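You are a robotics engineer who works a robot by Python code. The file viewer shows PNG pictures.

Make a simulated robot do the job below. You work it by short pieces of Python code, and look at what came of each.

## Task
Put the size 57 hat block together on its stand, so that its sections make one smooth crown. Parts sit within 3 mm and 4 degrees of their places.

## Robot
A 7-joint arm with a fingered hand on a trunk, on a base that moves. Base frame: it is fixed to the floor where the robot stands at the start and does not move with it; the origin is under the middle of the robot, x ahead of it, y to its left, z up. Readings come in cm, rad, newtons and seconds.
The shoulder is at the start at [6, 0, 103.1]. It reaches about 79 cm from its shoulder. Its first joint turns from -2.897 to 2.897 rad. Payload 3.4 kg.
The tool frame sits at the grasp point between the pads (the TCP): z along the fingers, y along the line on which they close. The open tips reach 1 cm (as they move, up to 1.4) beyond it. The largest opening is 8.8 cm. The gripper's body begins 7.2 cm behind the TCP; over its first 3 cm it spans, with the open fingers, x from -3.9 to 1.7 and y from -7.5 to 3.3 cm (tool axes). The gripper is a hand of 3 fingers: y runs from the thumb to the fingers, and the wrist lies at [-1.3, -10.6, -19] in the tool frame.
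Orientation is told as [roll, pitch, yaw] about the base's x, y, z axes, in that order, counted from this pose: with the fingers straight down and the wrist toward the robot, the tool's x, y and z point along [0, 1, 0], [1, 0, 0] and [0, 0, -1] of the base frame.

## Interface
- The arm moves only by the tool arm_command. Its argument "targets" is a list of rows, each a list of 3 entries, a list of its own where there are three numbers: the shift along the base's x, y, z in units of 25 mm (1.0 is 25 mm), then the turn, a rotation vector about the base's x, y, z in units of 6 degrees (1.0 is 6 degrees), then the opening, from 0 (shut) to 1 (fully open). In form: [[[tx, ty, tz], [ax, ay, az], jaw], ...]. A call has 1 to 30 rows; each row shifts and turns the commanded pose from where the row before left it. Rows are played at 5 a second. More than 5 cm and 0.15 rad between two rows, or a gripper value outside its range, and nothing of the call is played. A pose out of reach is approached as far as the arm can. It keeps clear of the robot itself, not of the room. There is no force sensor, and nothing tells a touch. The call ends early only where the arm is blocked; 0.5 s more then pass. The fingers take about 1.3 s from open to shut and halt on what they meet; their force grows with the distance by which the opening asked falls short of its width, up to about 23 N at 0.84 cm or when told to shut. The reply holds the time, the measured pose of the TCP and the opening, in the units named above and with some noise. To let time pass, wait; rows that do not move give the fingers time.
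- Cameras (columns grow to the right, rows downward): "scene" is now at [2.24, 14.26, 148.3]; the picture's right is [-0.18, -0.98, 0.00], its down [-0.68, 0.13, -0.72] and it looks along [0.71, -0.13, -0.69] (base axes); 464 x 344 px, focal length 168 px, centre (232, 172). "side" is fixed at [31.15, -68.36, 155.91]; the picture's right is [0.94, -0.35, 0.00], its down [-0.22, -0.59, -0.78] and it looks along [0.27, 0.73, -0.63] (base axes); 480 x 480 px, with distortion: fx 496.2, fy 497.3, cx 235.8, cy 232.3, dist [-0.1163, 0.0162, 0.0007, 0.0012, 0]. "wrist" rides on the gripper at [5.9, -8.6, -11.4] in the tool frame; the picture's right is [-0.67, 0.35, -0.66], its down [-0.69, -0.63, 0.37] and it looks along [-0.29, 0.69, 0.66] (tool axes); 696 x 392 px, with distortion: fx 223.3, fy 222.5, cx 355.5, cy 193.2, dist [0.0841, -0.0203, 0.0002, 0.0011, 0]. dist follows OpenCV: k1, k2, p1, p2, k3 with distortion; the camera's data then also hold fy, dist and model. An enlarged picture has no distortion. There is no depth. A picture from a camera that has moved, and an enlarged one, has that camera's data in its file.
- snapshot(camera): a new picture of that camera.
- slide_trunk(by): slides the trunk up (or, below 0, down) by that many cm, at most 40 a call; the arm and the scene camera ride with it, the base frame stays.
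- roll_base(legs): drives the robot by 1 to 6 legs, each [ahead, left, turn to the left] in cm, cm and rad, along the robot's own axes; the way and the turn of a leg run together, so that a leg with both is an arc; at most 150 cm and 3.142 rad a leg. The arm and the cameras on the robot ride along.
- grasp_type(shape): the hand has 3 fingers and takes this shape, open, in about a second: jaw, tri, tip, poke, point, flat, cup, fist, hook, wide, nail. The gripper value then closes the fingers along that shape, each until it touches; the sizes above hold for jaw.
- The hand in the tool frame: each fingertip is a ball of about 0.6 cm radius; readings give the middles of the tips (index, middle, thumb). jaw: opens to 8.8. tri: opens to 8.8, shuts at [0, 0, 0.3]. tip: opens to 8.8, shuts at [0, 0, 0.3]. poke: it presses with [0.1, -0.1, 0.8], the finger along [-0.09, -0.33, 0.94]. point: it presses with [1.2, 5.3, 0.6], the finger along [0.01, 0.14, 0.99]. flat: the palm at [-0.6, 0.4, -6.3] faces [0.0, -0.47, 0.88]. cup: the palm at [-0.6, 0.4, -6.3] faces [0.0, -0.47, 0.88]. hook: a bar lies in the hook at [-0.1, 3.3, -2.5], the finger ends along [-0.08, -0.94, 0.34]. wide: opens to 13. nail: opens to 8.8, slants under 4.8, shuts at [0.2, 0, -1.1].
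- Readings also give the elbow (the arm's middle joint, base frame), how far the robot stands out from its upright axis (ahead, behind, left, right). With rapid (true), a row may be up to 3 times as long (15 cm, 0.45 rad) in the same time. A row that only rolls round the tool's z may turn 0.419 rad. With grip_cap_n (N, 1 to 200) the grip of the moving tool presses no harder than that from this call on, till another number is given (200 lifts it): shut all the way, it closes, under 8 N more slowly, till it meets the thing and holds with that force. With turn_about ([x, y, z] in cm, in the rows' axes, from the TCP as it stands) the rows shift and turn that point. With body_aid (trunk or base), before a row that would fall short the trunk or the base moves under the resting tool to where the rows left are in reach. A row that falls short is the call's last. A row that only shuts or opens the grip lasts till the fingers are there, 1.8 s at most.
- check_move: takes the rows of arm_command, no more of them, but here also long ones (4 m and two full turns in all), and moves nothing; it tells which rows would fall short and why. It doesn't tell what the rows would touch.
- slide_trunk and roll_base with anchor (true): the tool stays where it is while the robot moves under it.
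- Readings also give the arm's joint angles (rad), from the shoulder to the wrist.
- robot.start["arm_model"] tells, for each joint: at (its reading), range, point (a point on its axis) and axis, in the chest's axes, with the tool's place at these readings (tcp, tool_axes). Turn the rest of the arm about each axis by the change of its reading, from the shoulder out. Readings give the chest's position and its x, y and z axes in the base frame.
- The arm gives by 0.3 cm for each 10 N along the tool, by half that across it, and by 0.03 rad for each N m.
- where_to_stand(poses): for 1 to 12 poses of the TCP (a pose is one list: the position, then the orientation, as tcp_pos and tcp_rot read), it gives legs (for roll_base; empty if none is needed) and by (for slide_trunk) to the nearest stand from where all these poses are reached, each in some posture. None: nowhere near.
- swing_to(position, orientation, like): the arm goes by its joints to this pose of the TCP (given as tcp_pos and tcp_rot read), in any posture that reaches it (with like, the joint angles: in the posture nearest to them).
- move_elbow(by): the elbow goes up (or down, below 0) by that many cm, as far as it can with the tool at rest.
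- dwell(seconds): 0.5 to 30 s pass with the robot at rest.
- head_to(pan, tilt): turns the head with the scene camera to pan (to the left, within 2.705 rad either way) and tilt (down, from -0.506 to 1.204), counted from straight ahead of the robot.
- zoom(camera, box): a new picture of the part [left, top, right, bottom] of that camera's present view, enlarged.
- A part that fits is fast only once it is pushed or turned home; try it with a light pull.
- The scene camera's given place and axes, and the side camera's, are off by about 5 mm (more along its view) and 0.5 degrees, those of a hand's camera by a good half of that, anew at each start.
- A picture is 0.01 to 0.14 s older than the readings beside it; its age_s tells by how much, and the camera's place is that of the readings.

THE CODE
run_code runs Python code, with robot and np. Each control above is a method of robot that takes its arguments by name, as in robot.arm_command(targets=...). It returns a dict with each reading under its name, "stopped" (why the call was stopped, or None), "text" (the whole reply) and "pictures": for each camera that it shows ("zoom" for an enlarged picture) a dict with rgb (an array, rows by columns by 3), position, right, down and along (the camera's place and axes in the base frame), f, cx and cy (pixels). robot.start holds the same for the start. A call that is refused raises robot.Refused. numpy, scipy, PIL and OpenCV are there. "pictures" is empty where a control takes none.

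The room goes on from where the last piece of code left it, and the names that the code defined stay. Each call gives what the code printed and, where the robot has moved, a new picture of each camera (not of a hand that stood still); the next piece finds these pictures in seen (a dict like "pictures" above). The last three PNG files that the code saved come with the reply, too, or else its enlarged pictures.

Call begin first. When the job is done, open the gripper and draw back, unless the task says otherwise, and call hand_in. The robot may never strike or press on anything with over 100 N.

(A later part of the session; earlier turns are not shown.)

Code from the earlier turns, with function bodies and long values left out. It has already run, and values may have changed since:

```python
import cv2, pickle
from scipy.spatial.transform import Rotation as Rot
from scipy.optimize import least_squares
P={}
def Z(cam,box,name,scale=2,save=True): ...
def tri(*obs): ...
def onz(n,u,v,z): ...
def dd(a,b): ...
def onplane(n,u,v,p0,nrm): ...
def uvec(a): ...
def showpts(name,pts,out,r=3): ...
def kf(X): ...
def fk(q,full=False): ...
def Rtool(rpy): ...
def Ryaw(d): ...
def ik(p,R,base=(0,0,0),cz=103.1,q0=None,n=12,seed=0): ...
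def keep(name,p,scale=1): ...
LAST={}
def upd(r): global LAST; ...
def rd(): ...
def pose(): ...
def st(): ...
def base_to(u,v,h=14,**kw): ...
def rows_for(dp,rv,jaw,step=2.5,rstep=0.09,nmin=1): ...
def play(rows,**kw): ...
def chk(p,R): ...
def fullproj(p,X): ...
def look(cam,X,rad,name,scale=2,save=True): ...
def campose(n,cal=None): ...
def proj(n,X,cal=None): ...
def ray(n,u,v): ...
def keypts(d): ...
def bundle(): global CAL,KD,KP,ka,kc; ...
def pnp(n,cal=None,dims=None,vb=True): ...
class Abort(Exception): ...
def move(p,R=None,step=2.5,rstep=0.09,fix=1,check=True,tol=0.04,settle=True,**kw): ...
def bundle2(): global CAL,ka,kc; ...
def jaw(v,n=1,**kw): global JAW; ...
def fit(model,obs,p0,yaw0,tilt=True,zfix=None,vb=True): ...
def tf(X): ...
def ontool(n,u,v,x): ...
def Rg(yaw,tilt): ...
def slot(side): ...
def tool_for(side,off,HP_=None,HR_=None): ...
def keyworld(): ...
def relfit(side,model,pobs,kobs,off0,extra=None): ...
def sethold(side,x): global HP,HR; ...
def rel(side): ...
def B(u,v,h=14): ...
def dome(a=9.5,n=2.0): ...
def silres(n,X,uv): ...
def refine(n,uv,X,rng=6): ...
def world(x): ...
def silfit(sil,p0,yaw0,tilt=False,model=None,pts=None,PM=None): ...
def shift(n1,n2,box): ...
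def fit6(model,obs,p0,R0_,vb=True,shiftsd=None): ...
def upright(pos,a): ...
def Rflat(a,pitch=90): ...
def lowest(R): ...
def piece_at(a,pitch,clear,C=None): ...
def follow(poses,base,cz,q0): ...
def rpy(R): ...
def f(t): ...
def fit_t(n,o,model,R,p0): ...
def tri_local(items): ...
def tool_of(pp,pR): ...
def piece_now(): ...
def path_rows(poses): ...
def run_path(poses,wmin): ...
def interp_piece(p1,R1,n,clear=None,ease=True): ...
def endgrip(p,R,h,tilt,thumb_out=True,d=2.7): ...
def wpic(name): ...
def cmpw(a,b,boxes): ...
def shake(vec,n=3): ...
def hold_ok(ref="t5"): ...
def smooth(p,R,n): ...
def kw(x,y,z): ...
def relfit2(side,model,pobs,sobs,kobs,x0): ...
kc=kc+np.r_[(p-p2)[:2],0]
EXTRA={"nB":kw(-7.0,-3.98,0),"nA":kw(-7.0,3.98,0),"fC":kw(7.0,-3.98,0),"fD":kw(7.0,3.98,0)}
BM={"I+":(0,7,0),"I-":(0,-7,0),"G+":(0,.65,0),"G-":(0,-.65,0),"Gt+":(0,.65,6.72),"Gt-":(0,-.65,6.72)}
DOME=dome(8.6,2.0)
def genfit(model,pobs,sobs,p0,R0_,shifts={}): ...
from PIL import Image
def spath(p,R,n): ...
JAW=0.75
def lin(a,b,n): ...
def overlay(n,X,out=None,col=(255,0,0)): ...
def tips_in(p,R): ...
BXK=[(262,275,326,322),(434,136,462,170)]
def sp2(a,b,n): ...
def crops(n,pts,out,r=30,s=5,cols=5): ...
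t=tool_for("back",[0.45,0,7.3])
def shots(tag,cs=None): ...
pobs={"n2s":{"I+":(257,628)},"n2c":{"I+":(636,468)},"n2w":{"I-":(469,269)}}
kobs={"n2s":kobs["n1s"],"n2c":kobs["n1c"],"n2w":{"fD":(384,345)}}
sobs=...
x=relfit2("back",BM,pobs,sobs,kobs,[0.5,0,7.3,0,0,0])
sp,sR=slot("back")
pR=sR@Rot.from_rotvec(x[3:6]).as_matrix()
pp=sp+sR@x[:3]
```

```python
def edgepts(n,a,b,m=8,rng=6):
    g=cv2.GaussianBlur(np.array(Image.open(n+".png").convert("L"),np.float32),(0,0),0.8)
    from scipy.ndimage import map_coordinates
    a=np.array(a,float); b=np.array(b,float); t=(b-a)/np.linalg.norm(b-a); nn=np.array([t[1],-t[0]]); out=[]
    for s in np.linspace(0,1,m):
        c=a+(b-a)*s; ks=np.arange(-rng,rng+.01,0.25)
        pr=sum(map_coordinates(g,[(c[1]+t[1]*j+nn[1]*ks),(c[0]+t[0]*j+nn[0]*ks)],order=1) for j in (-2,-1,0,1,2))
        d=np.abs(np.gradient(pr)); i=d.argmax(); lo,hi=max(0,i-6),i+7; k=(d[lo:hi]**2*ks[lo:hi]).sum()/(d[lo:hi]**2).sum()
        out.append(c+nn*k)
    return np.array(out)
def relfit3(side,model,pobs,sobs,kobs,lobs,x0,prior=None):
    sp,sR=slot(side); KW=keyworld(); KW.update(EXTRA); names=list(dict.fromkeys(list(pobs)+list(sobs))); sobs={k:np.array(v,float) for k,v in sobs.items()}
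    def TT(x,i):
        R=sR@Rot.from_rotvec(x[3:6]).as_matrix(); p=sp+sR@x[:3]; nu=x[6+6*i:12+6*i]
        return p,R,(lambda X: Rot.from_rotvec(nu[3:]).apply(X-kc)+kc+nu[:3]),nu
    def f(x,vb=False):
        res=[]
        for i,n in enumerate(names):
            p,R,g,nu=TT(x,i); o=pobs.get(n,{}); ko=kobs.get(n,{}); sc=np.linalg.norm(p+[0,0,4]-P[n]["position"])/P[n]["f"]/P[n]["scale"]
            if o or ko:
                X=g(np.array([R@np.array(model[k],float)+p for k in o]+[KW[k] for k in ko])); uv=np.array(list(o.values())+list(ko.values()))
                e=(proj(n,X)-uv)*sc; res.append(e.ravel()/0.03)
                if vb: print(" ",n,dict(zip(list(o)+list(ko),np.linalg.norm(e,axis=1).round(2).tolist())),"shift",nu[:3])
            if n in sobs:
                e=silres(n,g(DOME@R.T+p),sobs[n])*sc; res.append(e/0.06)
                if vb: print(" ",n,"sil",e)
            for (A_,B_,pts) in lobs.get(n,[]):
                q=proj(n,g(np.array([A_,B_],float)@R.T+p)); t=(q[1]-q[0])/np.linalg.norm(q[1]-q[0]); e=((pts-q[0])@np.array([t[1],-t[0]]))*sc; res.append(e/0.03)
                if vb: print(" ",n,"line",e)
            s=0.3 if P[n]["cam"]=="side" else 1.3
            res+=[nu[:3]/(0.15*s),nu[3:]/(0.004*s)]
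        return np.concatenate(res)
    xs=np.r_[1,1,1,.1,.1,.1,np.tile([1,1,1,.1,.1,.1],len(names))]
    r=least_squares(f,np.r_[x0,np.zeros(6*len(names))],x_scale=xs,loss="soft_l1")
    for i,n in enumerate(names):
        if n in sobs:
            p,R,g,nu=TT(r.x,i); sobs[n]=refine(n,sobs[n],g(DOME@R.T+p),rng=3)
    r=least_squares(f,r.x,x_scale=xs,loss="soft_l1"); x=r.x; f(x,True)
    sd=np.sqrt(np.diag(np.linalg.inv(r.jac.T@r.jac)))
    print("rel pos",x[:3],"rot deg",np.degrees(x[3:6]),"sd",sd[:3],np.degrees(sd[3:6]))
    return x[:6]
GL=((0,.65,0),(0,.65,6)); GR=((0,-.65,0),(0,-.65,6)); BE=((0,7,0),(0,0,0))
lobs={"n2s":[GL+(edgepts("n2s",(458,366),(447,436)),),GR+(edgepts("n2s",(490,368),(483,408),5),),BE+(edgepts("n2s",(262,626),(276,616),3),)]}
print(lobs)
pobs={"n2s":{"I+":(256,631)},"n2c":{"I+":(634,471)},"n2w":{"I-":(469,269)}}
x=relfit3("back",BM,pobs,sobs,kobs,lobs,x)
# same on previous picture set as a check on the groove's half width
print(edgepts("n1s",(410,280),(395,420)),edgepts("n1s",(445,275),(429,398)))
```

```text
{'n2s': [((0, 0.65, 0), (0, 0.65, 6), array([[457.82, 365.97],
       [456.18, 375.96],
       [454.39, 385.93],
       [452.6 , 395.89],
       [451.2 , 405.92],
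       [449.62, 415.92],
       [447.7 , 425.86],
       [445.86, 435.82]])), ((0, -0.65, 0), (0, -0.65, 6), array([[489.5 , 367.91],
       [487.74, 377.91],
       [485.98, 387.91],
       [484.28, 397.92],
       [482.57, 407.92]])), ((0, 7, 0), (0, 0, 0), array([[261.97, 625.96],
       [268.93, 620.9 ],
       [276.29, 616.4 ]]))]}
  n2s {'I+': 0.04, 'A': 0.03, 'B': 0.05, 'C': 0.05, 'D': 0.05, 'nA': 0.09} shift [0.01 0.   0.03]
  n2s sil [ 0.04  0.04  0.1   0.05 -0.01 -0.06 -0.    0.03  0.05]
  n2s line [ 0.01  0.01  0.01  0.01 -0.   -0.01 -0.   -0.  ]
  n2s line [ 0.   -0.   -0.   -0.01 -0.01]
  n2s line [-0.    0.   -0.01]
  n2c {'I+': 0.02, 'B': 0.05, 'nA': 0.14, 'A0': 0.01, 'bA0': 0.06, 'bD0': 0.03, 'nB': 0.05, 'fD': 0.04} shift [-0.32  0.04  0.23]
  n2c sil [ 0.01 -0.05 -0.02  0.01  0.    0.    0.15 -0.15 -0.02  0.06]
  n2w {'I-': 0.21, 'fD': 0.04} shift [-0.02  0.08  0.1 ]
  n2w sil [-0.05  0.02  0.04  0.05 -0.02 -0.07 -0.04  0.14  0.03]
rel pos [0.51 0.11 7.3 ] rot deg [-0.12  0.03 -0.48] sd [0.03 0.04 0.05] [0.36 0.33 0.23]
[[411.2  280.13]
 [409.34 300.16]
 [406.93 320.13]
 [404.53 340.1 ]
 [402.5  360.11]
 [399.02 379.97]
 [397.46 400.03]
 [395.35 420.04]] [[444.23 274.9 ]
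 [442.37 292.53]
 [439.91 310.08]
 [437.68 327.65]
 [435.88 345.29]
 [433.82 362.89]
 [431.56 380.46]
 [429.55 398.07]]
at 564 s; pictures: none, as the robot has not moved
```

```python
sethold("back",x); print(tips_in(*piece_now()))
t=tool_for("back",[0.12,0,7.0]); run_path(sp2(pose(),t,3),3.0); rel("back"); wpic("g9"); print(cmpw("g8","g9",BXK))
shots("n3")
```

```text
HP [-0.02  1.66  7.39]
[[-0.24 -0.34  7.25]
 [-0.36  1.14  7.  ]
 [ 4.7  -0.08  6.76]]
tcp [64.26, -20.95, 100.39] rot deg [  0.69  -4.47 -72.88] w 3.49 q [0.262, 0.693, -0.607, 1.381, -0.239, 0.667, 1.018] elbow [34.81, 7.73, 127.06] base [10.57, 8.35, 0.245] cz 108.67
est rel [-0.01  0.13  7.1 ] [-0.06  0.02 -0.2 ]
[(0.4, 0.4, 1.01), (0.6, 0.4, 1.01)]
n3s {'I+': [269.0, 651.0], 'I-': [643.0, 390.0], 'G+': [447.0, 527.0], 'G-': [481.0, 503.0], 'Gt+': [480.0, 343.0], 'Gt-': [517.0, 319.0]}
n3c {'I+': [638.0, 467.0], 'I-': [326.0, 289.0], 'G+': [491.0, 383.0], 'G-': [462.0, 366.0], 'Gt+': [506.0, 226.0], 'Gt-': [475.0, 210.0]}
n3w {'I+': [832.0, 545.0], 'I-': [478.0, 251.0], 'G+': [688.0, 425.0], 'G-': [655.0, 398.0], 'Gt+': [846.0, 347.0], 'Gt-': [809.0, 312.0]}
at 566 s; pictures: scene, wrist, side, n3s.png, n3c.png, n3w.png
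```

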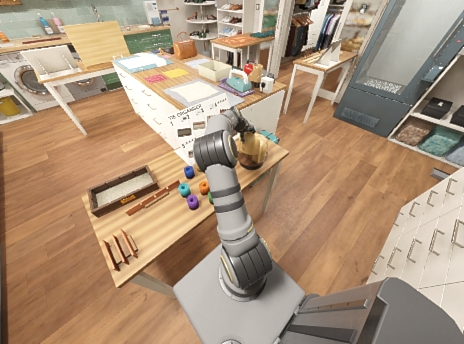

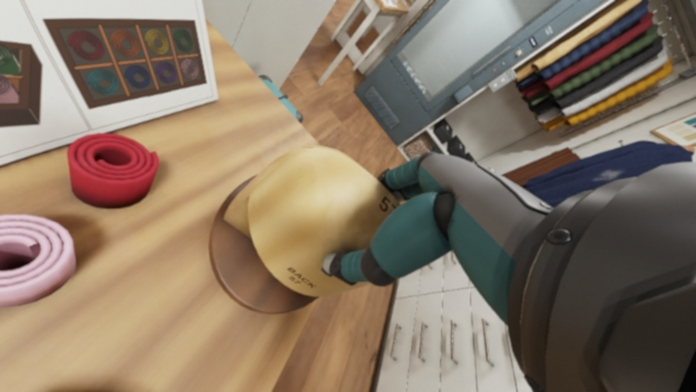

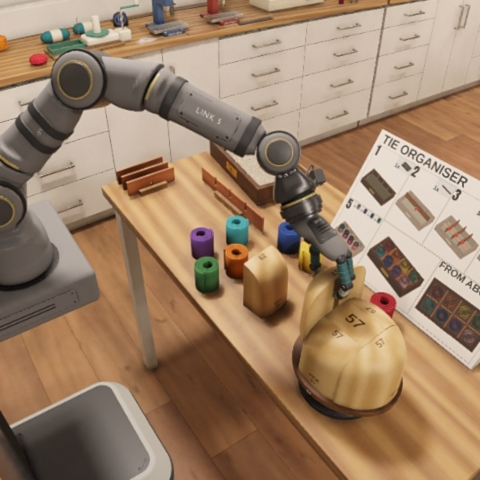

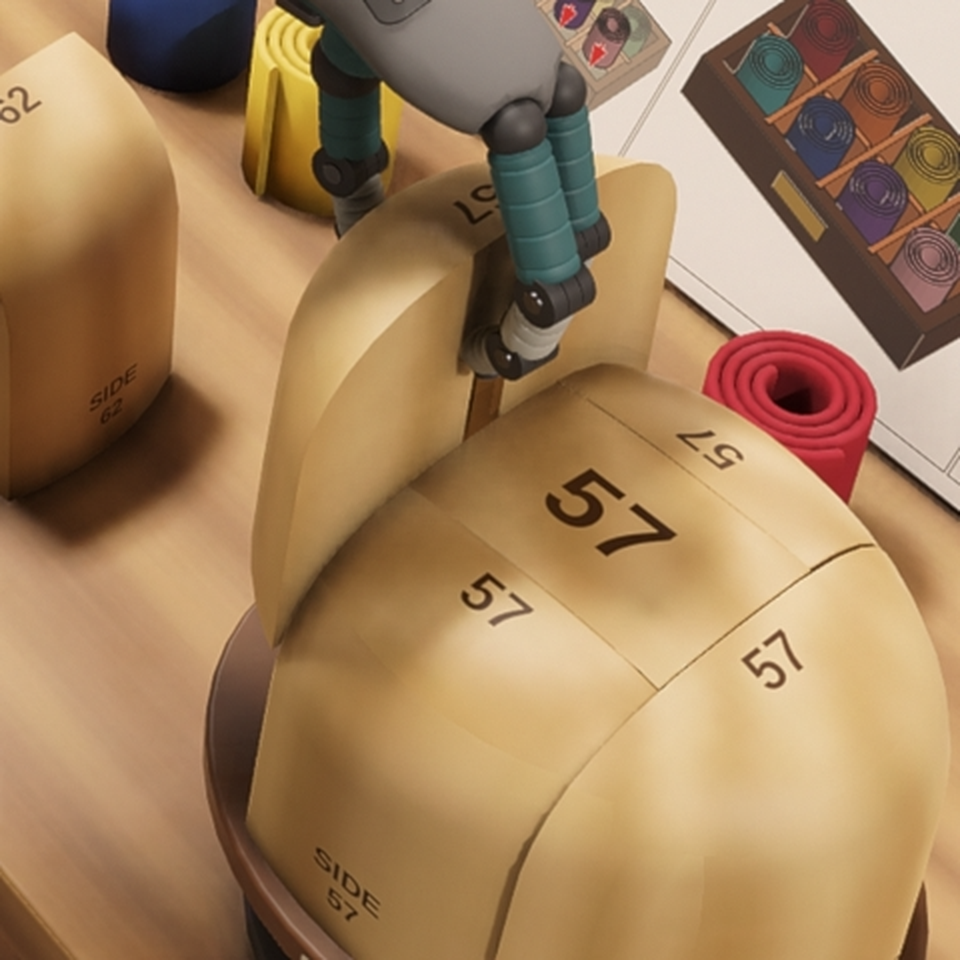

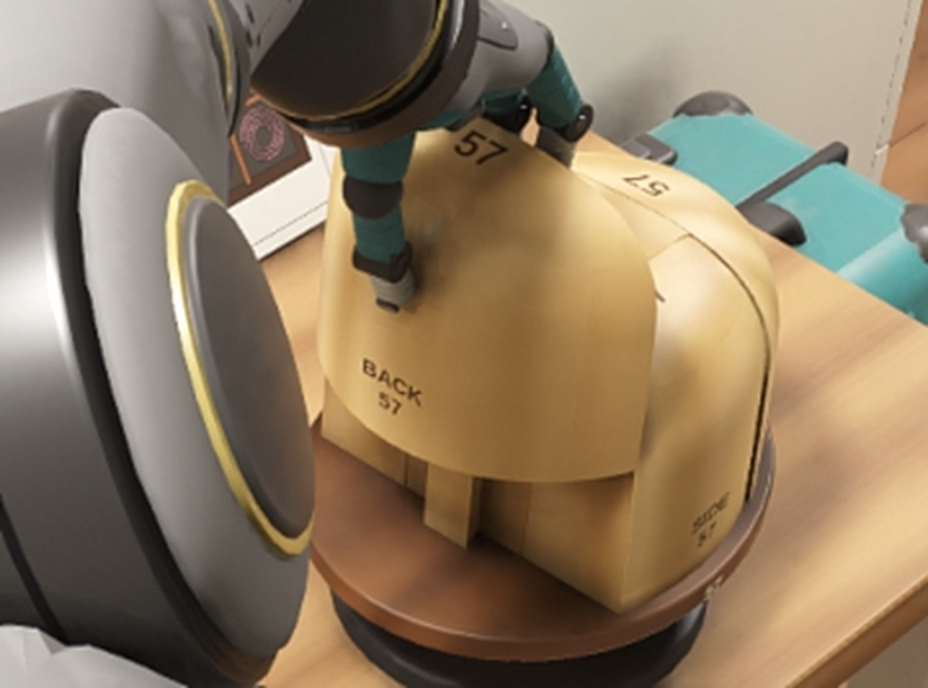

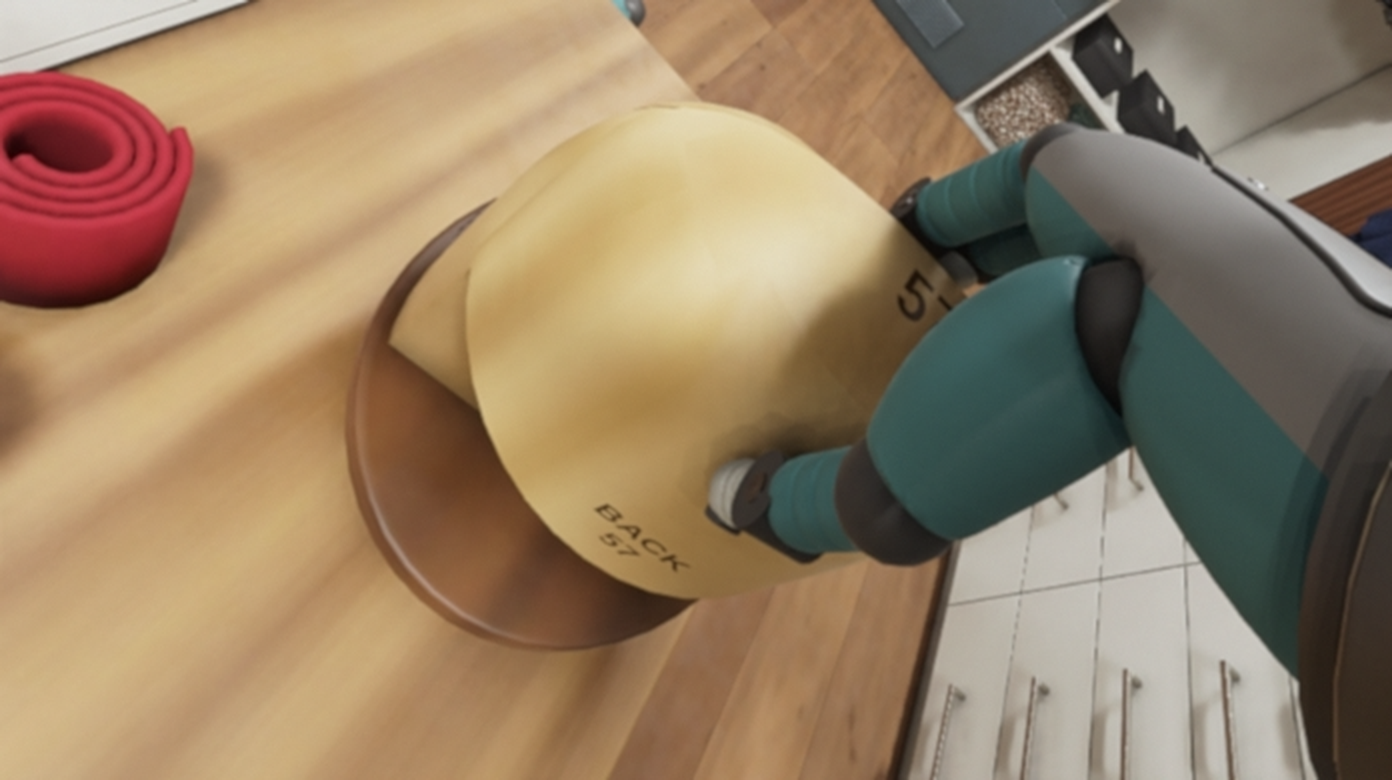

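```python
crops("n3s",{"I+":(272,648),"gl":(467,425),"gr":(500,400)},"cr1",r=25)
crops("n3c",{"I+":(636,470),"fD":(321,435),"bA0":(468,550),"bD0":(424,525),"nA":(621,615)},"cr2",r=25)
pobs={"n3s":{"I+":(272,649)},"n3c":{"I+":(637,470)},"n3w":{"I-":(472,265)}}
kobs={"n3s":kobs["n2s"],"n3c":kobs["n2c"],"n3w":{"fD":(388,343)}}
sobs={"n3s":[(252,570),(263,450),(290,320),(340,240),(430,180),(615,157),(677,198),(664,300),(651,360)],
"n3c":[(655,310),(647,410),(575,481),(505,480),(445,466),(375,432),(330,388),(321,310),(595,188),(550,157)],
"n3w":[(467,330),(485,425),(535,510),(605,573),(695,599),(790,580),(690,106),(780,130),(860,186)]}
lobs={"n3s":[GL+(edgepts("n3s",(473,382),(466,428),6),),GR+(edgepts("n3s",(503,386),(499,408),4),)]}
x=relfit3("back",BM,pobs,sobs,kobs,lobs,[0.1,0,7.0,0,0,0])
```

```text
n3s {'I+': 0.04, 'A': 0.03, 'B': 0.04, 'C': 0.05, 'D': 0.05, 'nA': 0.09} shift [0.   0.01 0.02]
  n3s sil [ 0.01  0.05  0.1   0.07 -0.13 -0.05 -0.05  0.02  0.02]
  n3s line [ 0.01  0.01  0.01 -0.   -0.    0.  ]
  n3s line [-0.01 -0.   -0.01 -0.01]
  n3c {'I+': 0.03, 'B': 0.05, 'nA': 0.14, 'A0': 0.02, 'bA0': 0.06, 'bD0': 0.03, 'nB': 0.05, 'fD': 0.05} shift [-0.32  0.01  0.2 ]
  n3c sil [ 0.   -0.05 -0.02 -0.    0.03  0.02  0.   -0.17 -0.01  0.05]
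  n3w {'I-': 0.31, 'fD': 0.02} shift [-0.08  0.07  0.16]
  n3w sil [-0.02  0.04  0.05  0.04 -0.04 -0.08 -0.03  0.17  0.05]
rel pos [ 0.12 -0.03  6.98] rot deg [-0.34 -0.18  0.07] sd [0.03 0.04 0.05] [0.41 0.35 0.24]
at 566 s; pictures: cr1.png, cr2.png
```

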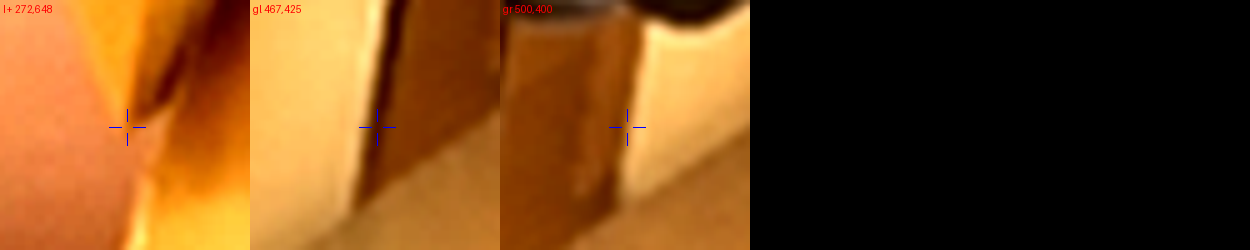

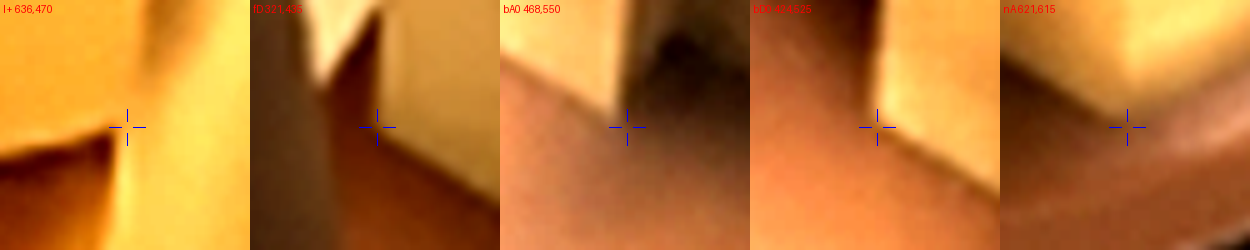

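```python
sethold("back",x)
def shift(d,n):
    d=np.array(d,float)/n; r=play([[list(map(float,d/2.5)),[0,0,0],float(JAW)]]*n)
    if r.get("stopped"): raise Abort(r["text"])
    rd()
sp,sR=slot("back")
shift(sR@[-0.03,0.02,-0.9],4); rel("back"); wpic("g10"); d=cmpw("g9","g10",BXK); print(d,LAST["gripper_width"])
if max(abs(d[0][0]),abs(d[0][1]),abs(d[1][0]),abs(d[1][1]))<4:
    shift([0,0,-1.2],4); rel("back"); wpic("g11"); d=cmpw("g9","g11",BXK); print(d,LAST["gripper_width"])
shots("n4")
```

```text
HP [0.13 1.52 7.5 ]
est rel [ 0.28 -0.11  6.31] [-0.52 -0.24  0.08]
[(5.4, 4.2, 0.85), (-3.0, -4.2, 0.94)] 3.49
n4s {'I+': [265.0, 662.0], 'I-': [635.0, 398.0], 'G+': [441.0, 537.0], 'G-': [475.0, 512.0], 'Gt+': [473.0, 357.0], 'Gt-': [509.0, 333.0]}
n4c {'I+': [625.0, 487.0], 'I-': [314.0, 307.0], 'G+': [479.0, 402.0], 'G-': [450.0, 386.0], 'Gt+': [495.0, 248.0], 'Gt-': [465.0, 231.0]}
n4w {'I+': [807.0, 553.0], 'I-': [454.0, 265.0], 'G+': [663.0, 436.0], 'G-': [631.0, 410.0], 'Gt+': [818.0, 360.0], 'Gt-': [781.0, 326.0]}
at 567 s; pictures: scene, wrist, side, n4s.png, n4c.png, n4w.png
```

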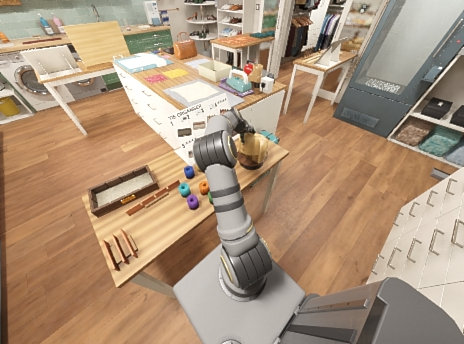

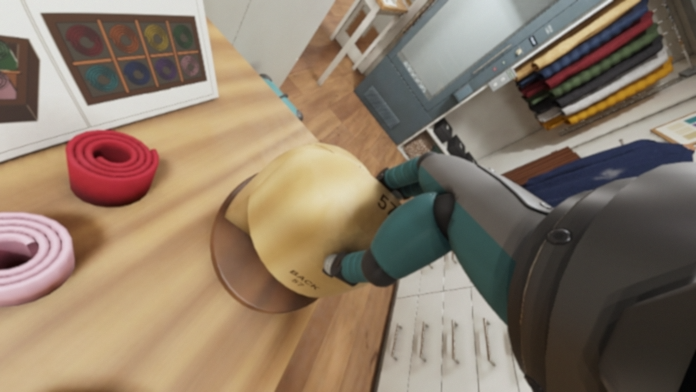

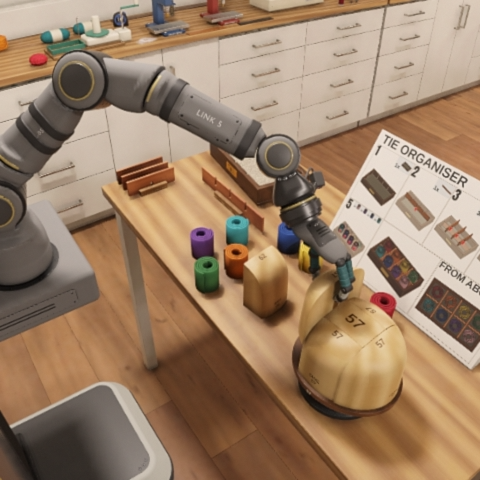

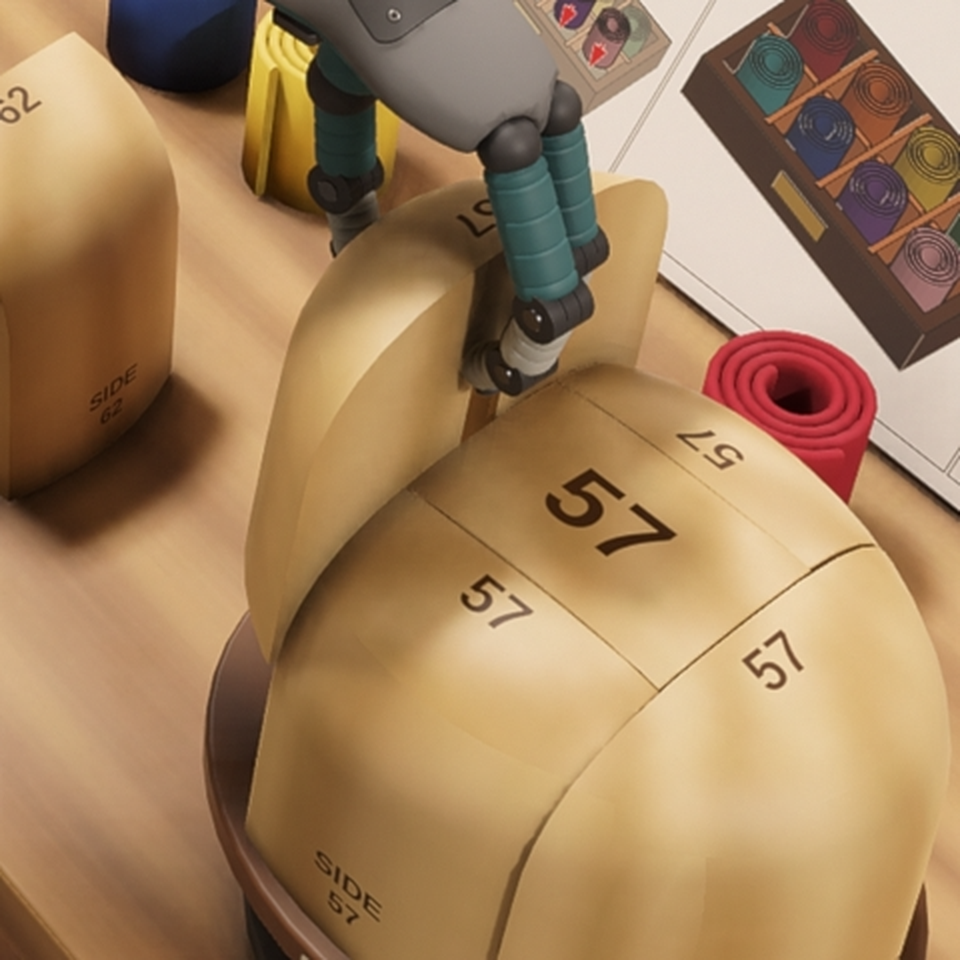

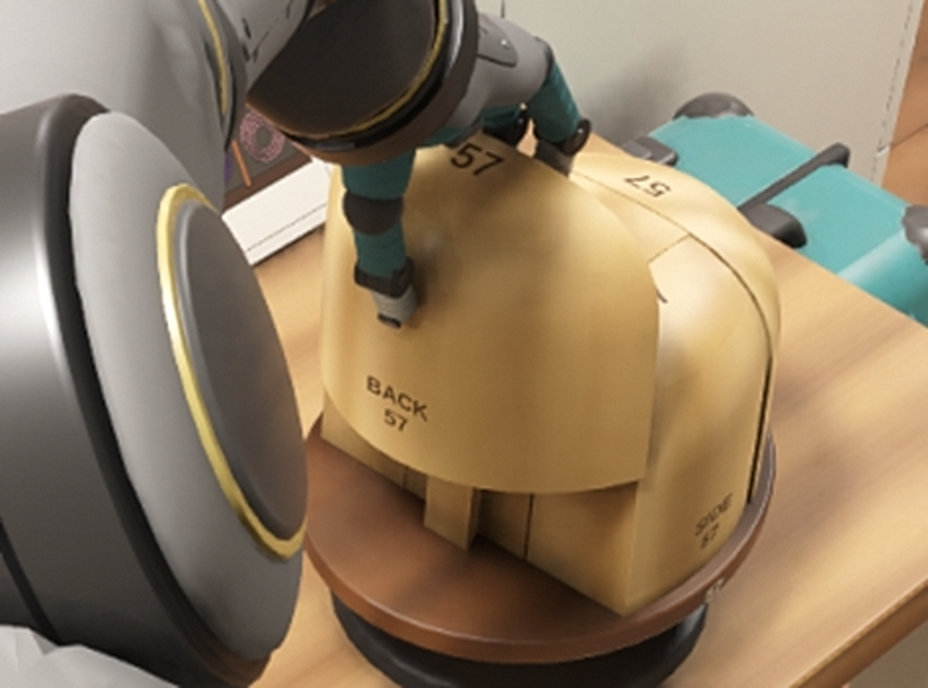

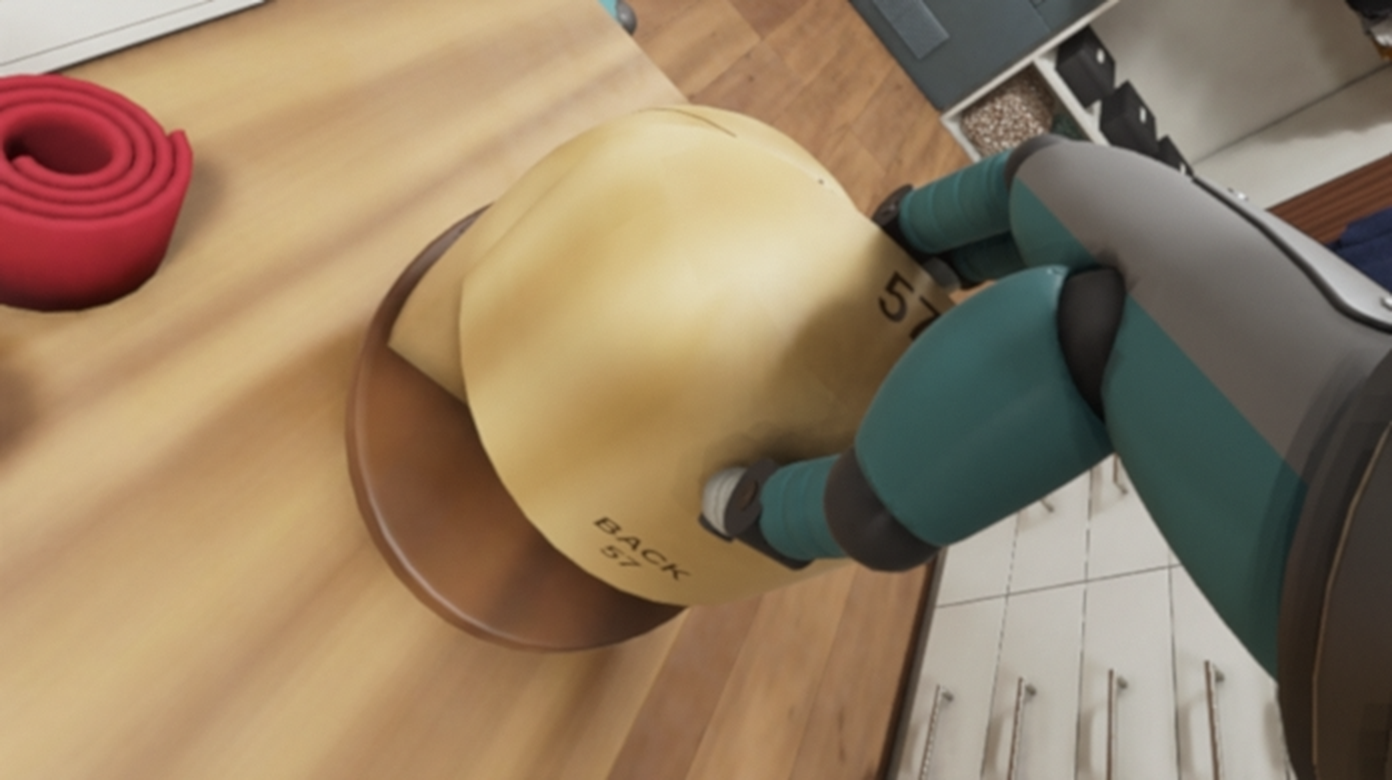

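```python
pobs={"n4s":{"I+":(272,663)},"n4c":{"I+":(643,481)},"n4w":{"I-":(462,285)}}
kobs={"n4s":{k:v for k,v in kobs["n3s"].items() if k!="nA"},"n4c":{k:v for k,v in kobs["n3c"].items() if k not in("nA","nB")},"n4w":{"fD":(387,345)}}
sobs={"n4s":[(245,570),(259,460),(285,335),(335,258),(430,193),(610,174),(667,215),(652,300),(638,360)],
"n4c":[(659,320),(651,420),(580,492),(510,492),(450,478),(380,444),(335,402),(323,310),(595,196),(550,165)],
"n4w":[(461,330),(478,425),(530,520),(600,580),(690,605),(790,584),(860,215)]}
lobs={"n4s":[GL+(edgepts("n4s",(469,396),(462,434),6),)]}
x=relfit3("back",BM,pobs,sobs,kobs,lobs,[0.1,0,6.3,0.03,0,0])
sp,sR=slot("back")
look("scene",sp+sR@[0,6,5.5],5,"z1"); look("side",sp+sR@[0,6,6.5],5,"z2")
crops("n4c",{"I+":(643,481),"nA":(625,615),"A0":(527,558),"nB":(748,503)},"cr2",r=25)
```

```text
n4s {'I+': 0.15, 'A': 0.02, 'B': 0.07, 'C': 0.02, 'D': 0.03} shift [0.03 0.01 0.03]
  n4s sil [ 0.03  0.05  0.17  0.07  0.03 -0.   -0.04  0.    0.04]
  n4s line [-0.   -0.   -0.   -0.01 -0.01 -0.01]
  n4c {'I+': 0.04, 'B': 0.05, 'A0': 0.02, 'bA0': 0.06, 'bD0': 0.03, 'fD': 0.03} shift [-0.22 -0.05  0.18]
  n4c sil [-0.03 -0.02 -0.03 -0.    0.03 -0.03 -0.   -0.07 -0.04  0.06]
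  n4w {'I-': 0.2, 'fD': 0.04} shift [-0.06  0.07  0.09]
  n4w sil [-0.06  0.01  0.02  0.01  0.02 -0.09  0.07]
rel pos [0.21 0.2  6.48] rot deg [ 1.23 -1.34  1.54] sd [0.03 0.04 0.05] [0.42 0.4  0.26]
at 567 s; pictures: z1.png, z2.png, cr2.png
```

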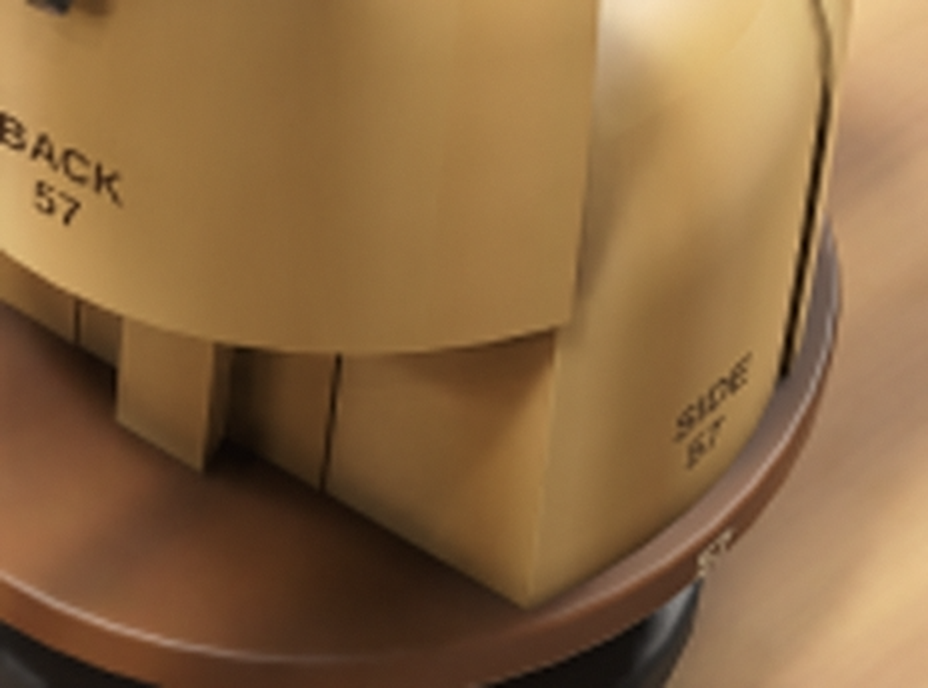

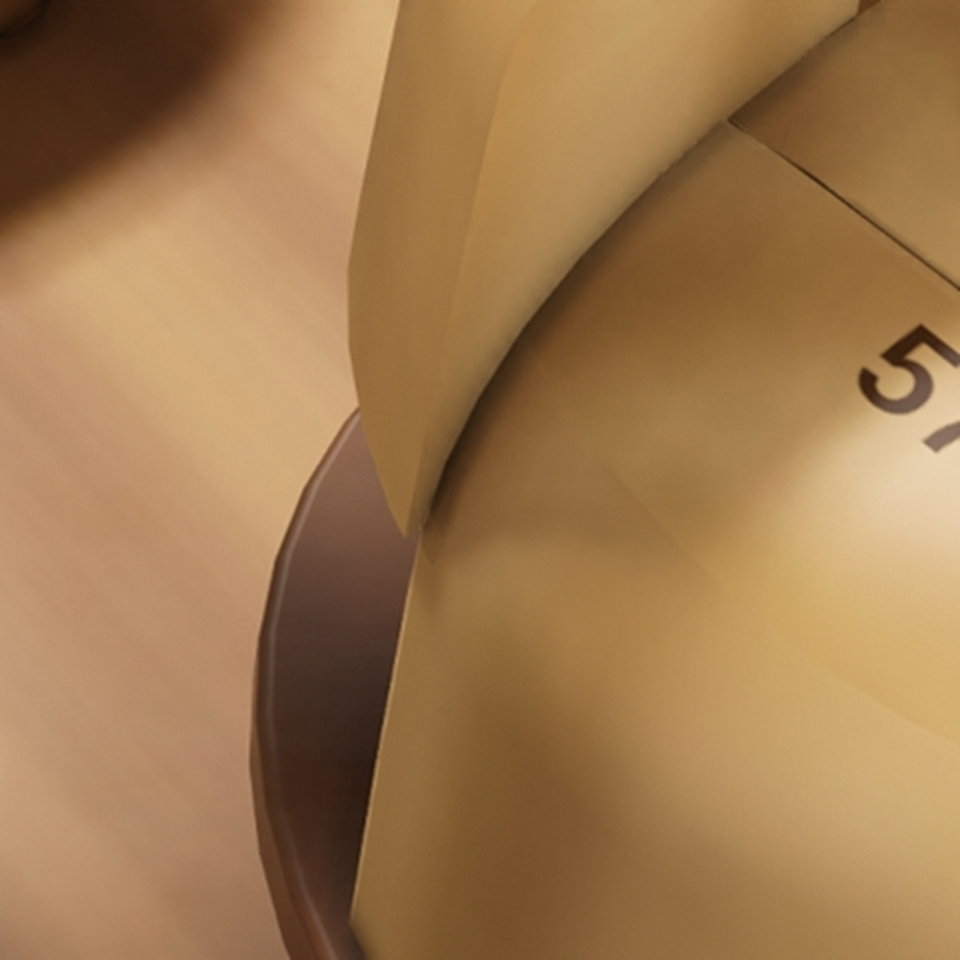

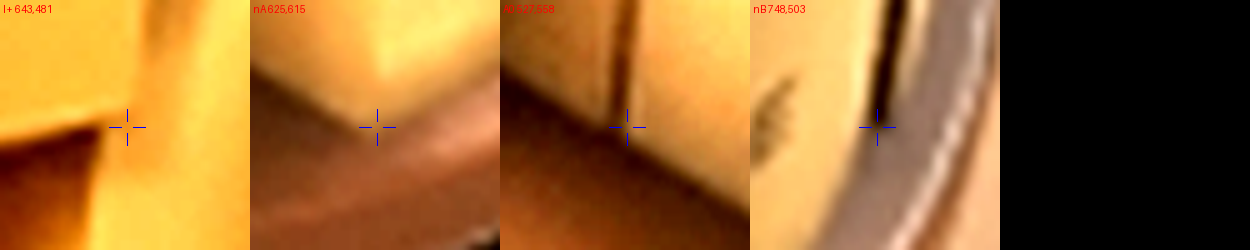

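```python
st()
def shiftr(d,rv,n,about=None):
    kw={} if about is None else {"turn_about":list(map(float,about))}
    r=play([[list(map(float,np.array(d,float)/n/2.5)),list(map(float,np.array(rv,float)/n/6)),float(JAW)]]*n,**kw)
    if r.get("stopped"): raise Abort(r["text"])
    rd()
pp,pR=piece_now(); tp,tR=pose()
shiftr([0,0,-0.4],[0,0,-0.8],3,about=pp-tp); st(); rel("back"); wpic("g11"); print(cmpw("g10","g11",BXK))
shots("n5")
def cmpf(a,b,boxes):
    A=np.array(Image.open(a+".png").convert("L"),np.float32); Bm=np.array(Image.open(b+".png").convert("L"),np.float32)
    A-=cv2.GaussianBlur(A,(0,0),5); Bm-=cv2.GaussianBlur(Bm,(0,0),5); out={}
    for k,(l,t,r_,bt) in boxes.items():
        M=min(60,l,t,A.shape[1]-r_,A.shape[0]-bt)
        m=cv2.matchTemplate(Bm[t-M:bt+M,l-M:r_+M],A[t:bt,l:r_],cv2.TM_CCOEFF_NORMED); m=cv2.resize(m,None,fx=5,fy=5,interpolation=cv2.INTER_CUBIC); _,mx,_,loc=cv2.minMaxLoc(m)
        out[k]=(round((loc[0]-2)/5-M,1),round((loc[1]-2)/5-M,1),round(mx,2))
    return out
print(cmpf("n4s","n5s",{"finger":(490,230,595,340),"thumb":(305,120,385,215),"key":(540,465,680,560),"near":(455,570,540,635),"b57":(455,200,490,240)}))
print(cmpf("n4c","n5c",{"BACK":(360,372,432,436),"57":(448,140,505,180),"thumb":(350,250,420,330)}))
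```

```text
tcp [64.26, -20.79, 99.72] rot deg [  0.86  -4.41 -72.88] w 3.49 q [0.262, 0.705, -0.609, 1.384, -0.239, 0.654, 1.028] elbow [35.07, 7.89, 127.01] base [10.57, 8.35, 0.245] cz 108.63
tcp [64.18, -20.79, 99.6] rot deg [  0.4   -4.24 -73.45] w 3.54 q [0.264, 0.712, -0.609, 1.377, -0.236, 0.663, 1.03] elbow [35.22, 7.72, 126.88] base [10.57, 8.35, 0.245] cz 108.74
est rel [0.33 0.05 6.18] [-0.07 -0.42 -0.53]
[(0.2, -3.4, 0.93), (3.4, 0.6, 0.99)]
n5s {'I+': [257.0, 664.0], 'I-': [631.0, 406.0], 'G+': [434.0, 542.0], 'G-': [469.0, 518.0], 'Gt+': [469.0, 362.0], 'Gt-': [505.0, 338.0]}
n5c {'I+': [627.0, 492.0], 'I-': [319.0, 312.0], 'G+': [482.0, 407.0], 'G-': [453.0, 390.0], 'Gt+': [498.0, 252.0], 'Gt-': [467.0, 235.0]}
n5w {'I+': [807.0, 558.0], 'I-': [456.0, 271.0], 'G+': [664.0, 441.0], 'G-': [632.0, 415.0], 'Gt+': [818.0, 364.0], 'Gt-': [782.0, 330.0]}
{'finger': (-6.6, 6.0, 0.96), 'thumb': (-3.8, 2.6, 0.97), 'key': (0.2, 0.2, 1.0), 'near': (-0.2, -0.2, 1.0), 'b57': (-8.8, -1.2, 0.99)}
{'BACK': (-0.6, 0.6, 0.96), '57': (-0.6, 2.8, 0.98), 'thumb': (-2.4, 3.6, 0.98)}
at 569 s; pictures: scene, wrist, side, n5s.png, n5c.png, n5w.png
```

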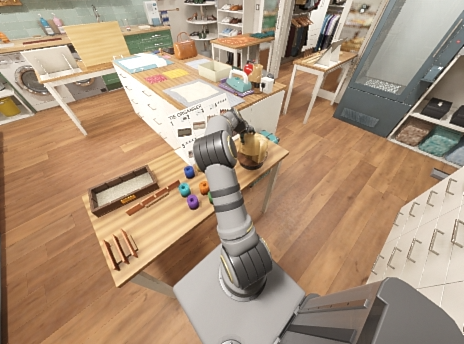

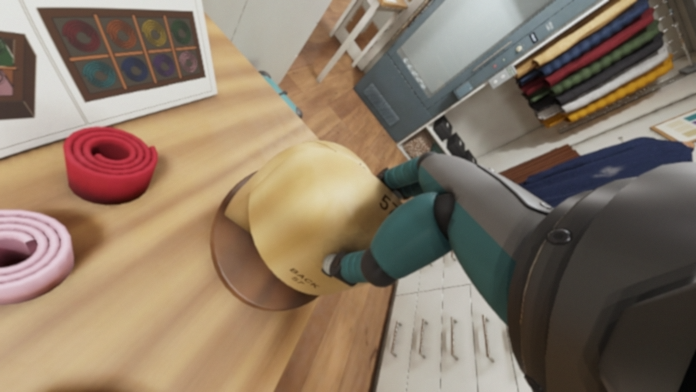

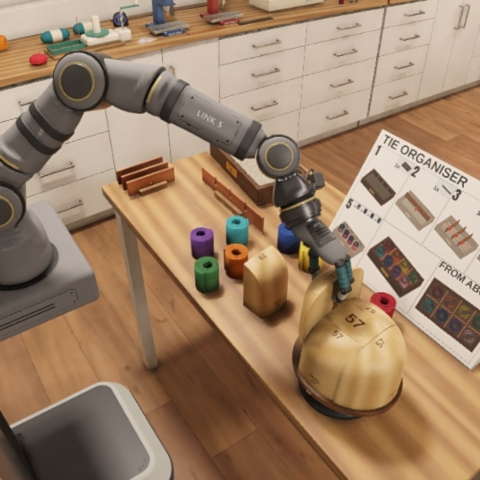

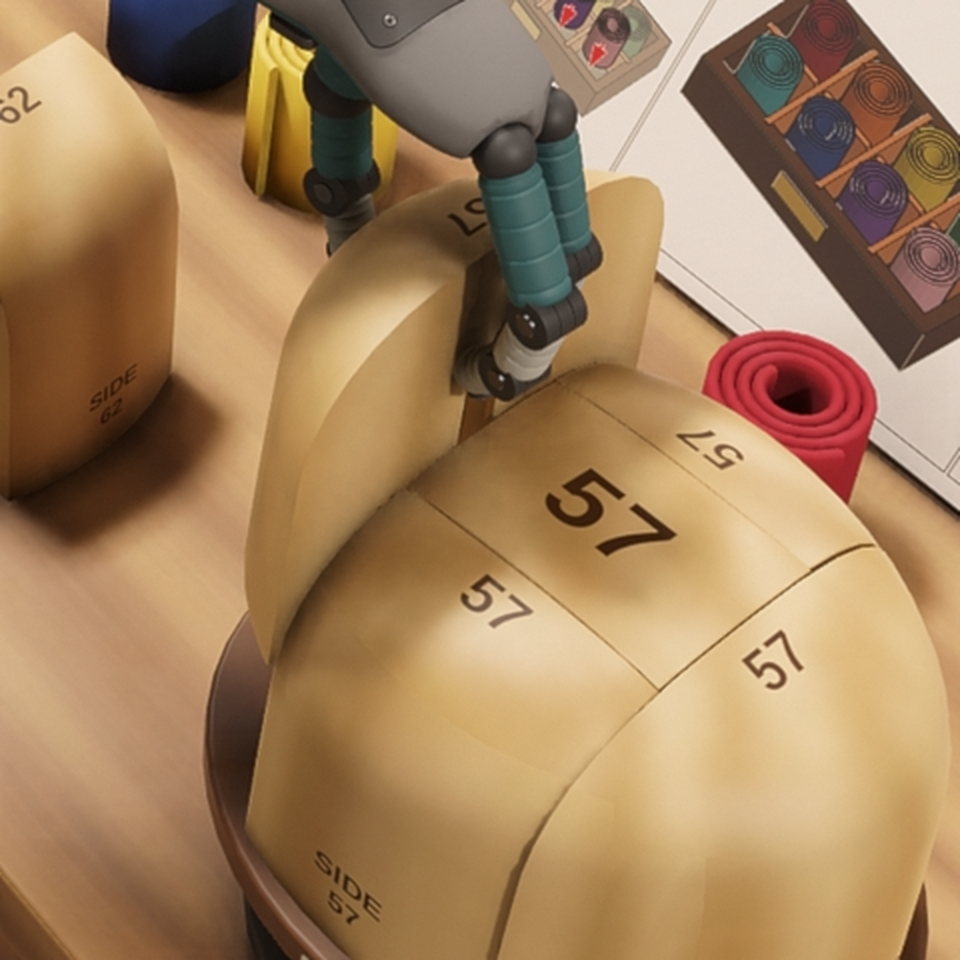

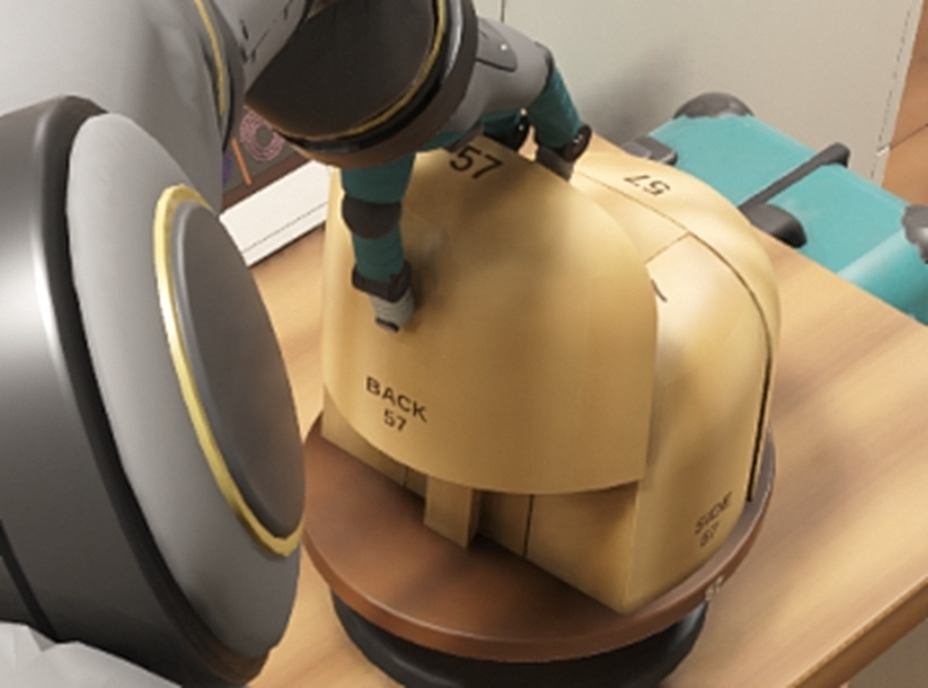

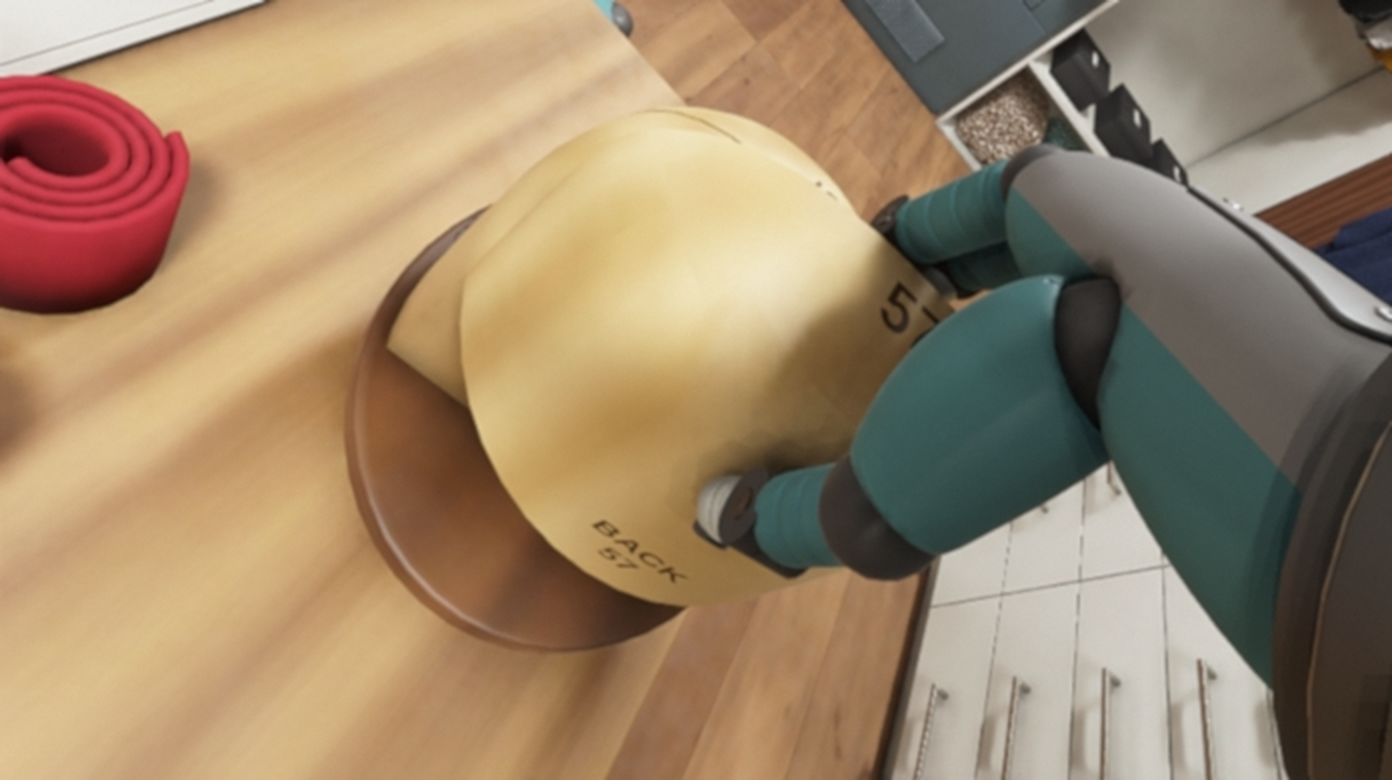

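```python
shiftr([0,0,1.35],[0,0,0],4); st(); rel("back"); wpic("g12"); print(cmpw("g9","g12",BXK))
shots("n6")
print(cmpf("n3s","n6s",{"finger":(495,215,597,325),"thumb":(310,105,390,200),"key":(540,465,680,560),"near":(455,570,540,635),"b57":(452,185,490,228)}))
print(cmpf("n3c","n6c",{"BACK":(357,356,427,420),"57":(450,128,508,170),"thumb":(350,235,420,315)}))
```

```text
tcp [64.34, -20.91, 100.33] rot deg [  0.46  -3.95 -73.22] w 3.54 q [0.271, 0.702, -0.604, 1.356, -0.23, 0.689, 1.012] elbow [35.01, 7.52, 126.73] base [10.57, 8.35, 0.245] cz 108.69
est rel [ 0.2  -0.08  6.9 ] [-0.13 -0.7  -0.29]
[(1.4, 0.6, 0.94), (-3.2, -2.8, 0.96)]
n6s {'I+': [268.0, 647.0], 'I-': [641.0, 387.0], 'G+': [445.0, 524.0], 'G-': [480.0, 500.0], 'Gt+': [481.0, 342.0], 'Gt-': [517.0, 319.0]}
n6c {'I+': [628.0, 472.0], 'I-': [318.0, 293.0], 'G+': [482.0, 388.0], 'G-': [454.0, 371.0], 'Gt+': [499.0, 231.0], 'Gt-': [469.0, 214.0]}
n6w {'I+': [821.0, 546.0], 'I-': [463.0, 255.0], 'G+': [676.0, 428.0], 'G-': [643.0, 401.0], 'Gt+': [833.0, 351.0], 'Gt-': [796.0, 316.0]}
{'finger': (6.6, -1.0, 0.89), 'thumb': (6.0, -3.8, 0.97), 'key': (0.2, 0.2, 1.0), 'near': (-0.4, 1.8, 0.99), 'b57': (9.2, -5.8, 0.97)}
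{'BACK': (2.2, -2.6, 0.94), '57': (-3.6, -6.4, 0.95), 'thumb': (-1.6, -5.4, 0.98)}
at 570 s; pictures: scene, wrist, side, n6s.png, n6c.png, n6w.png
```

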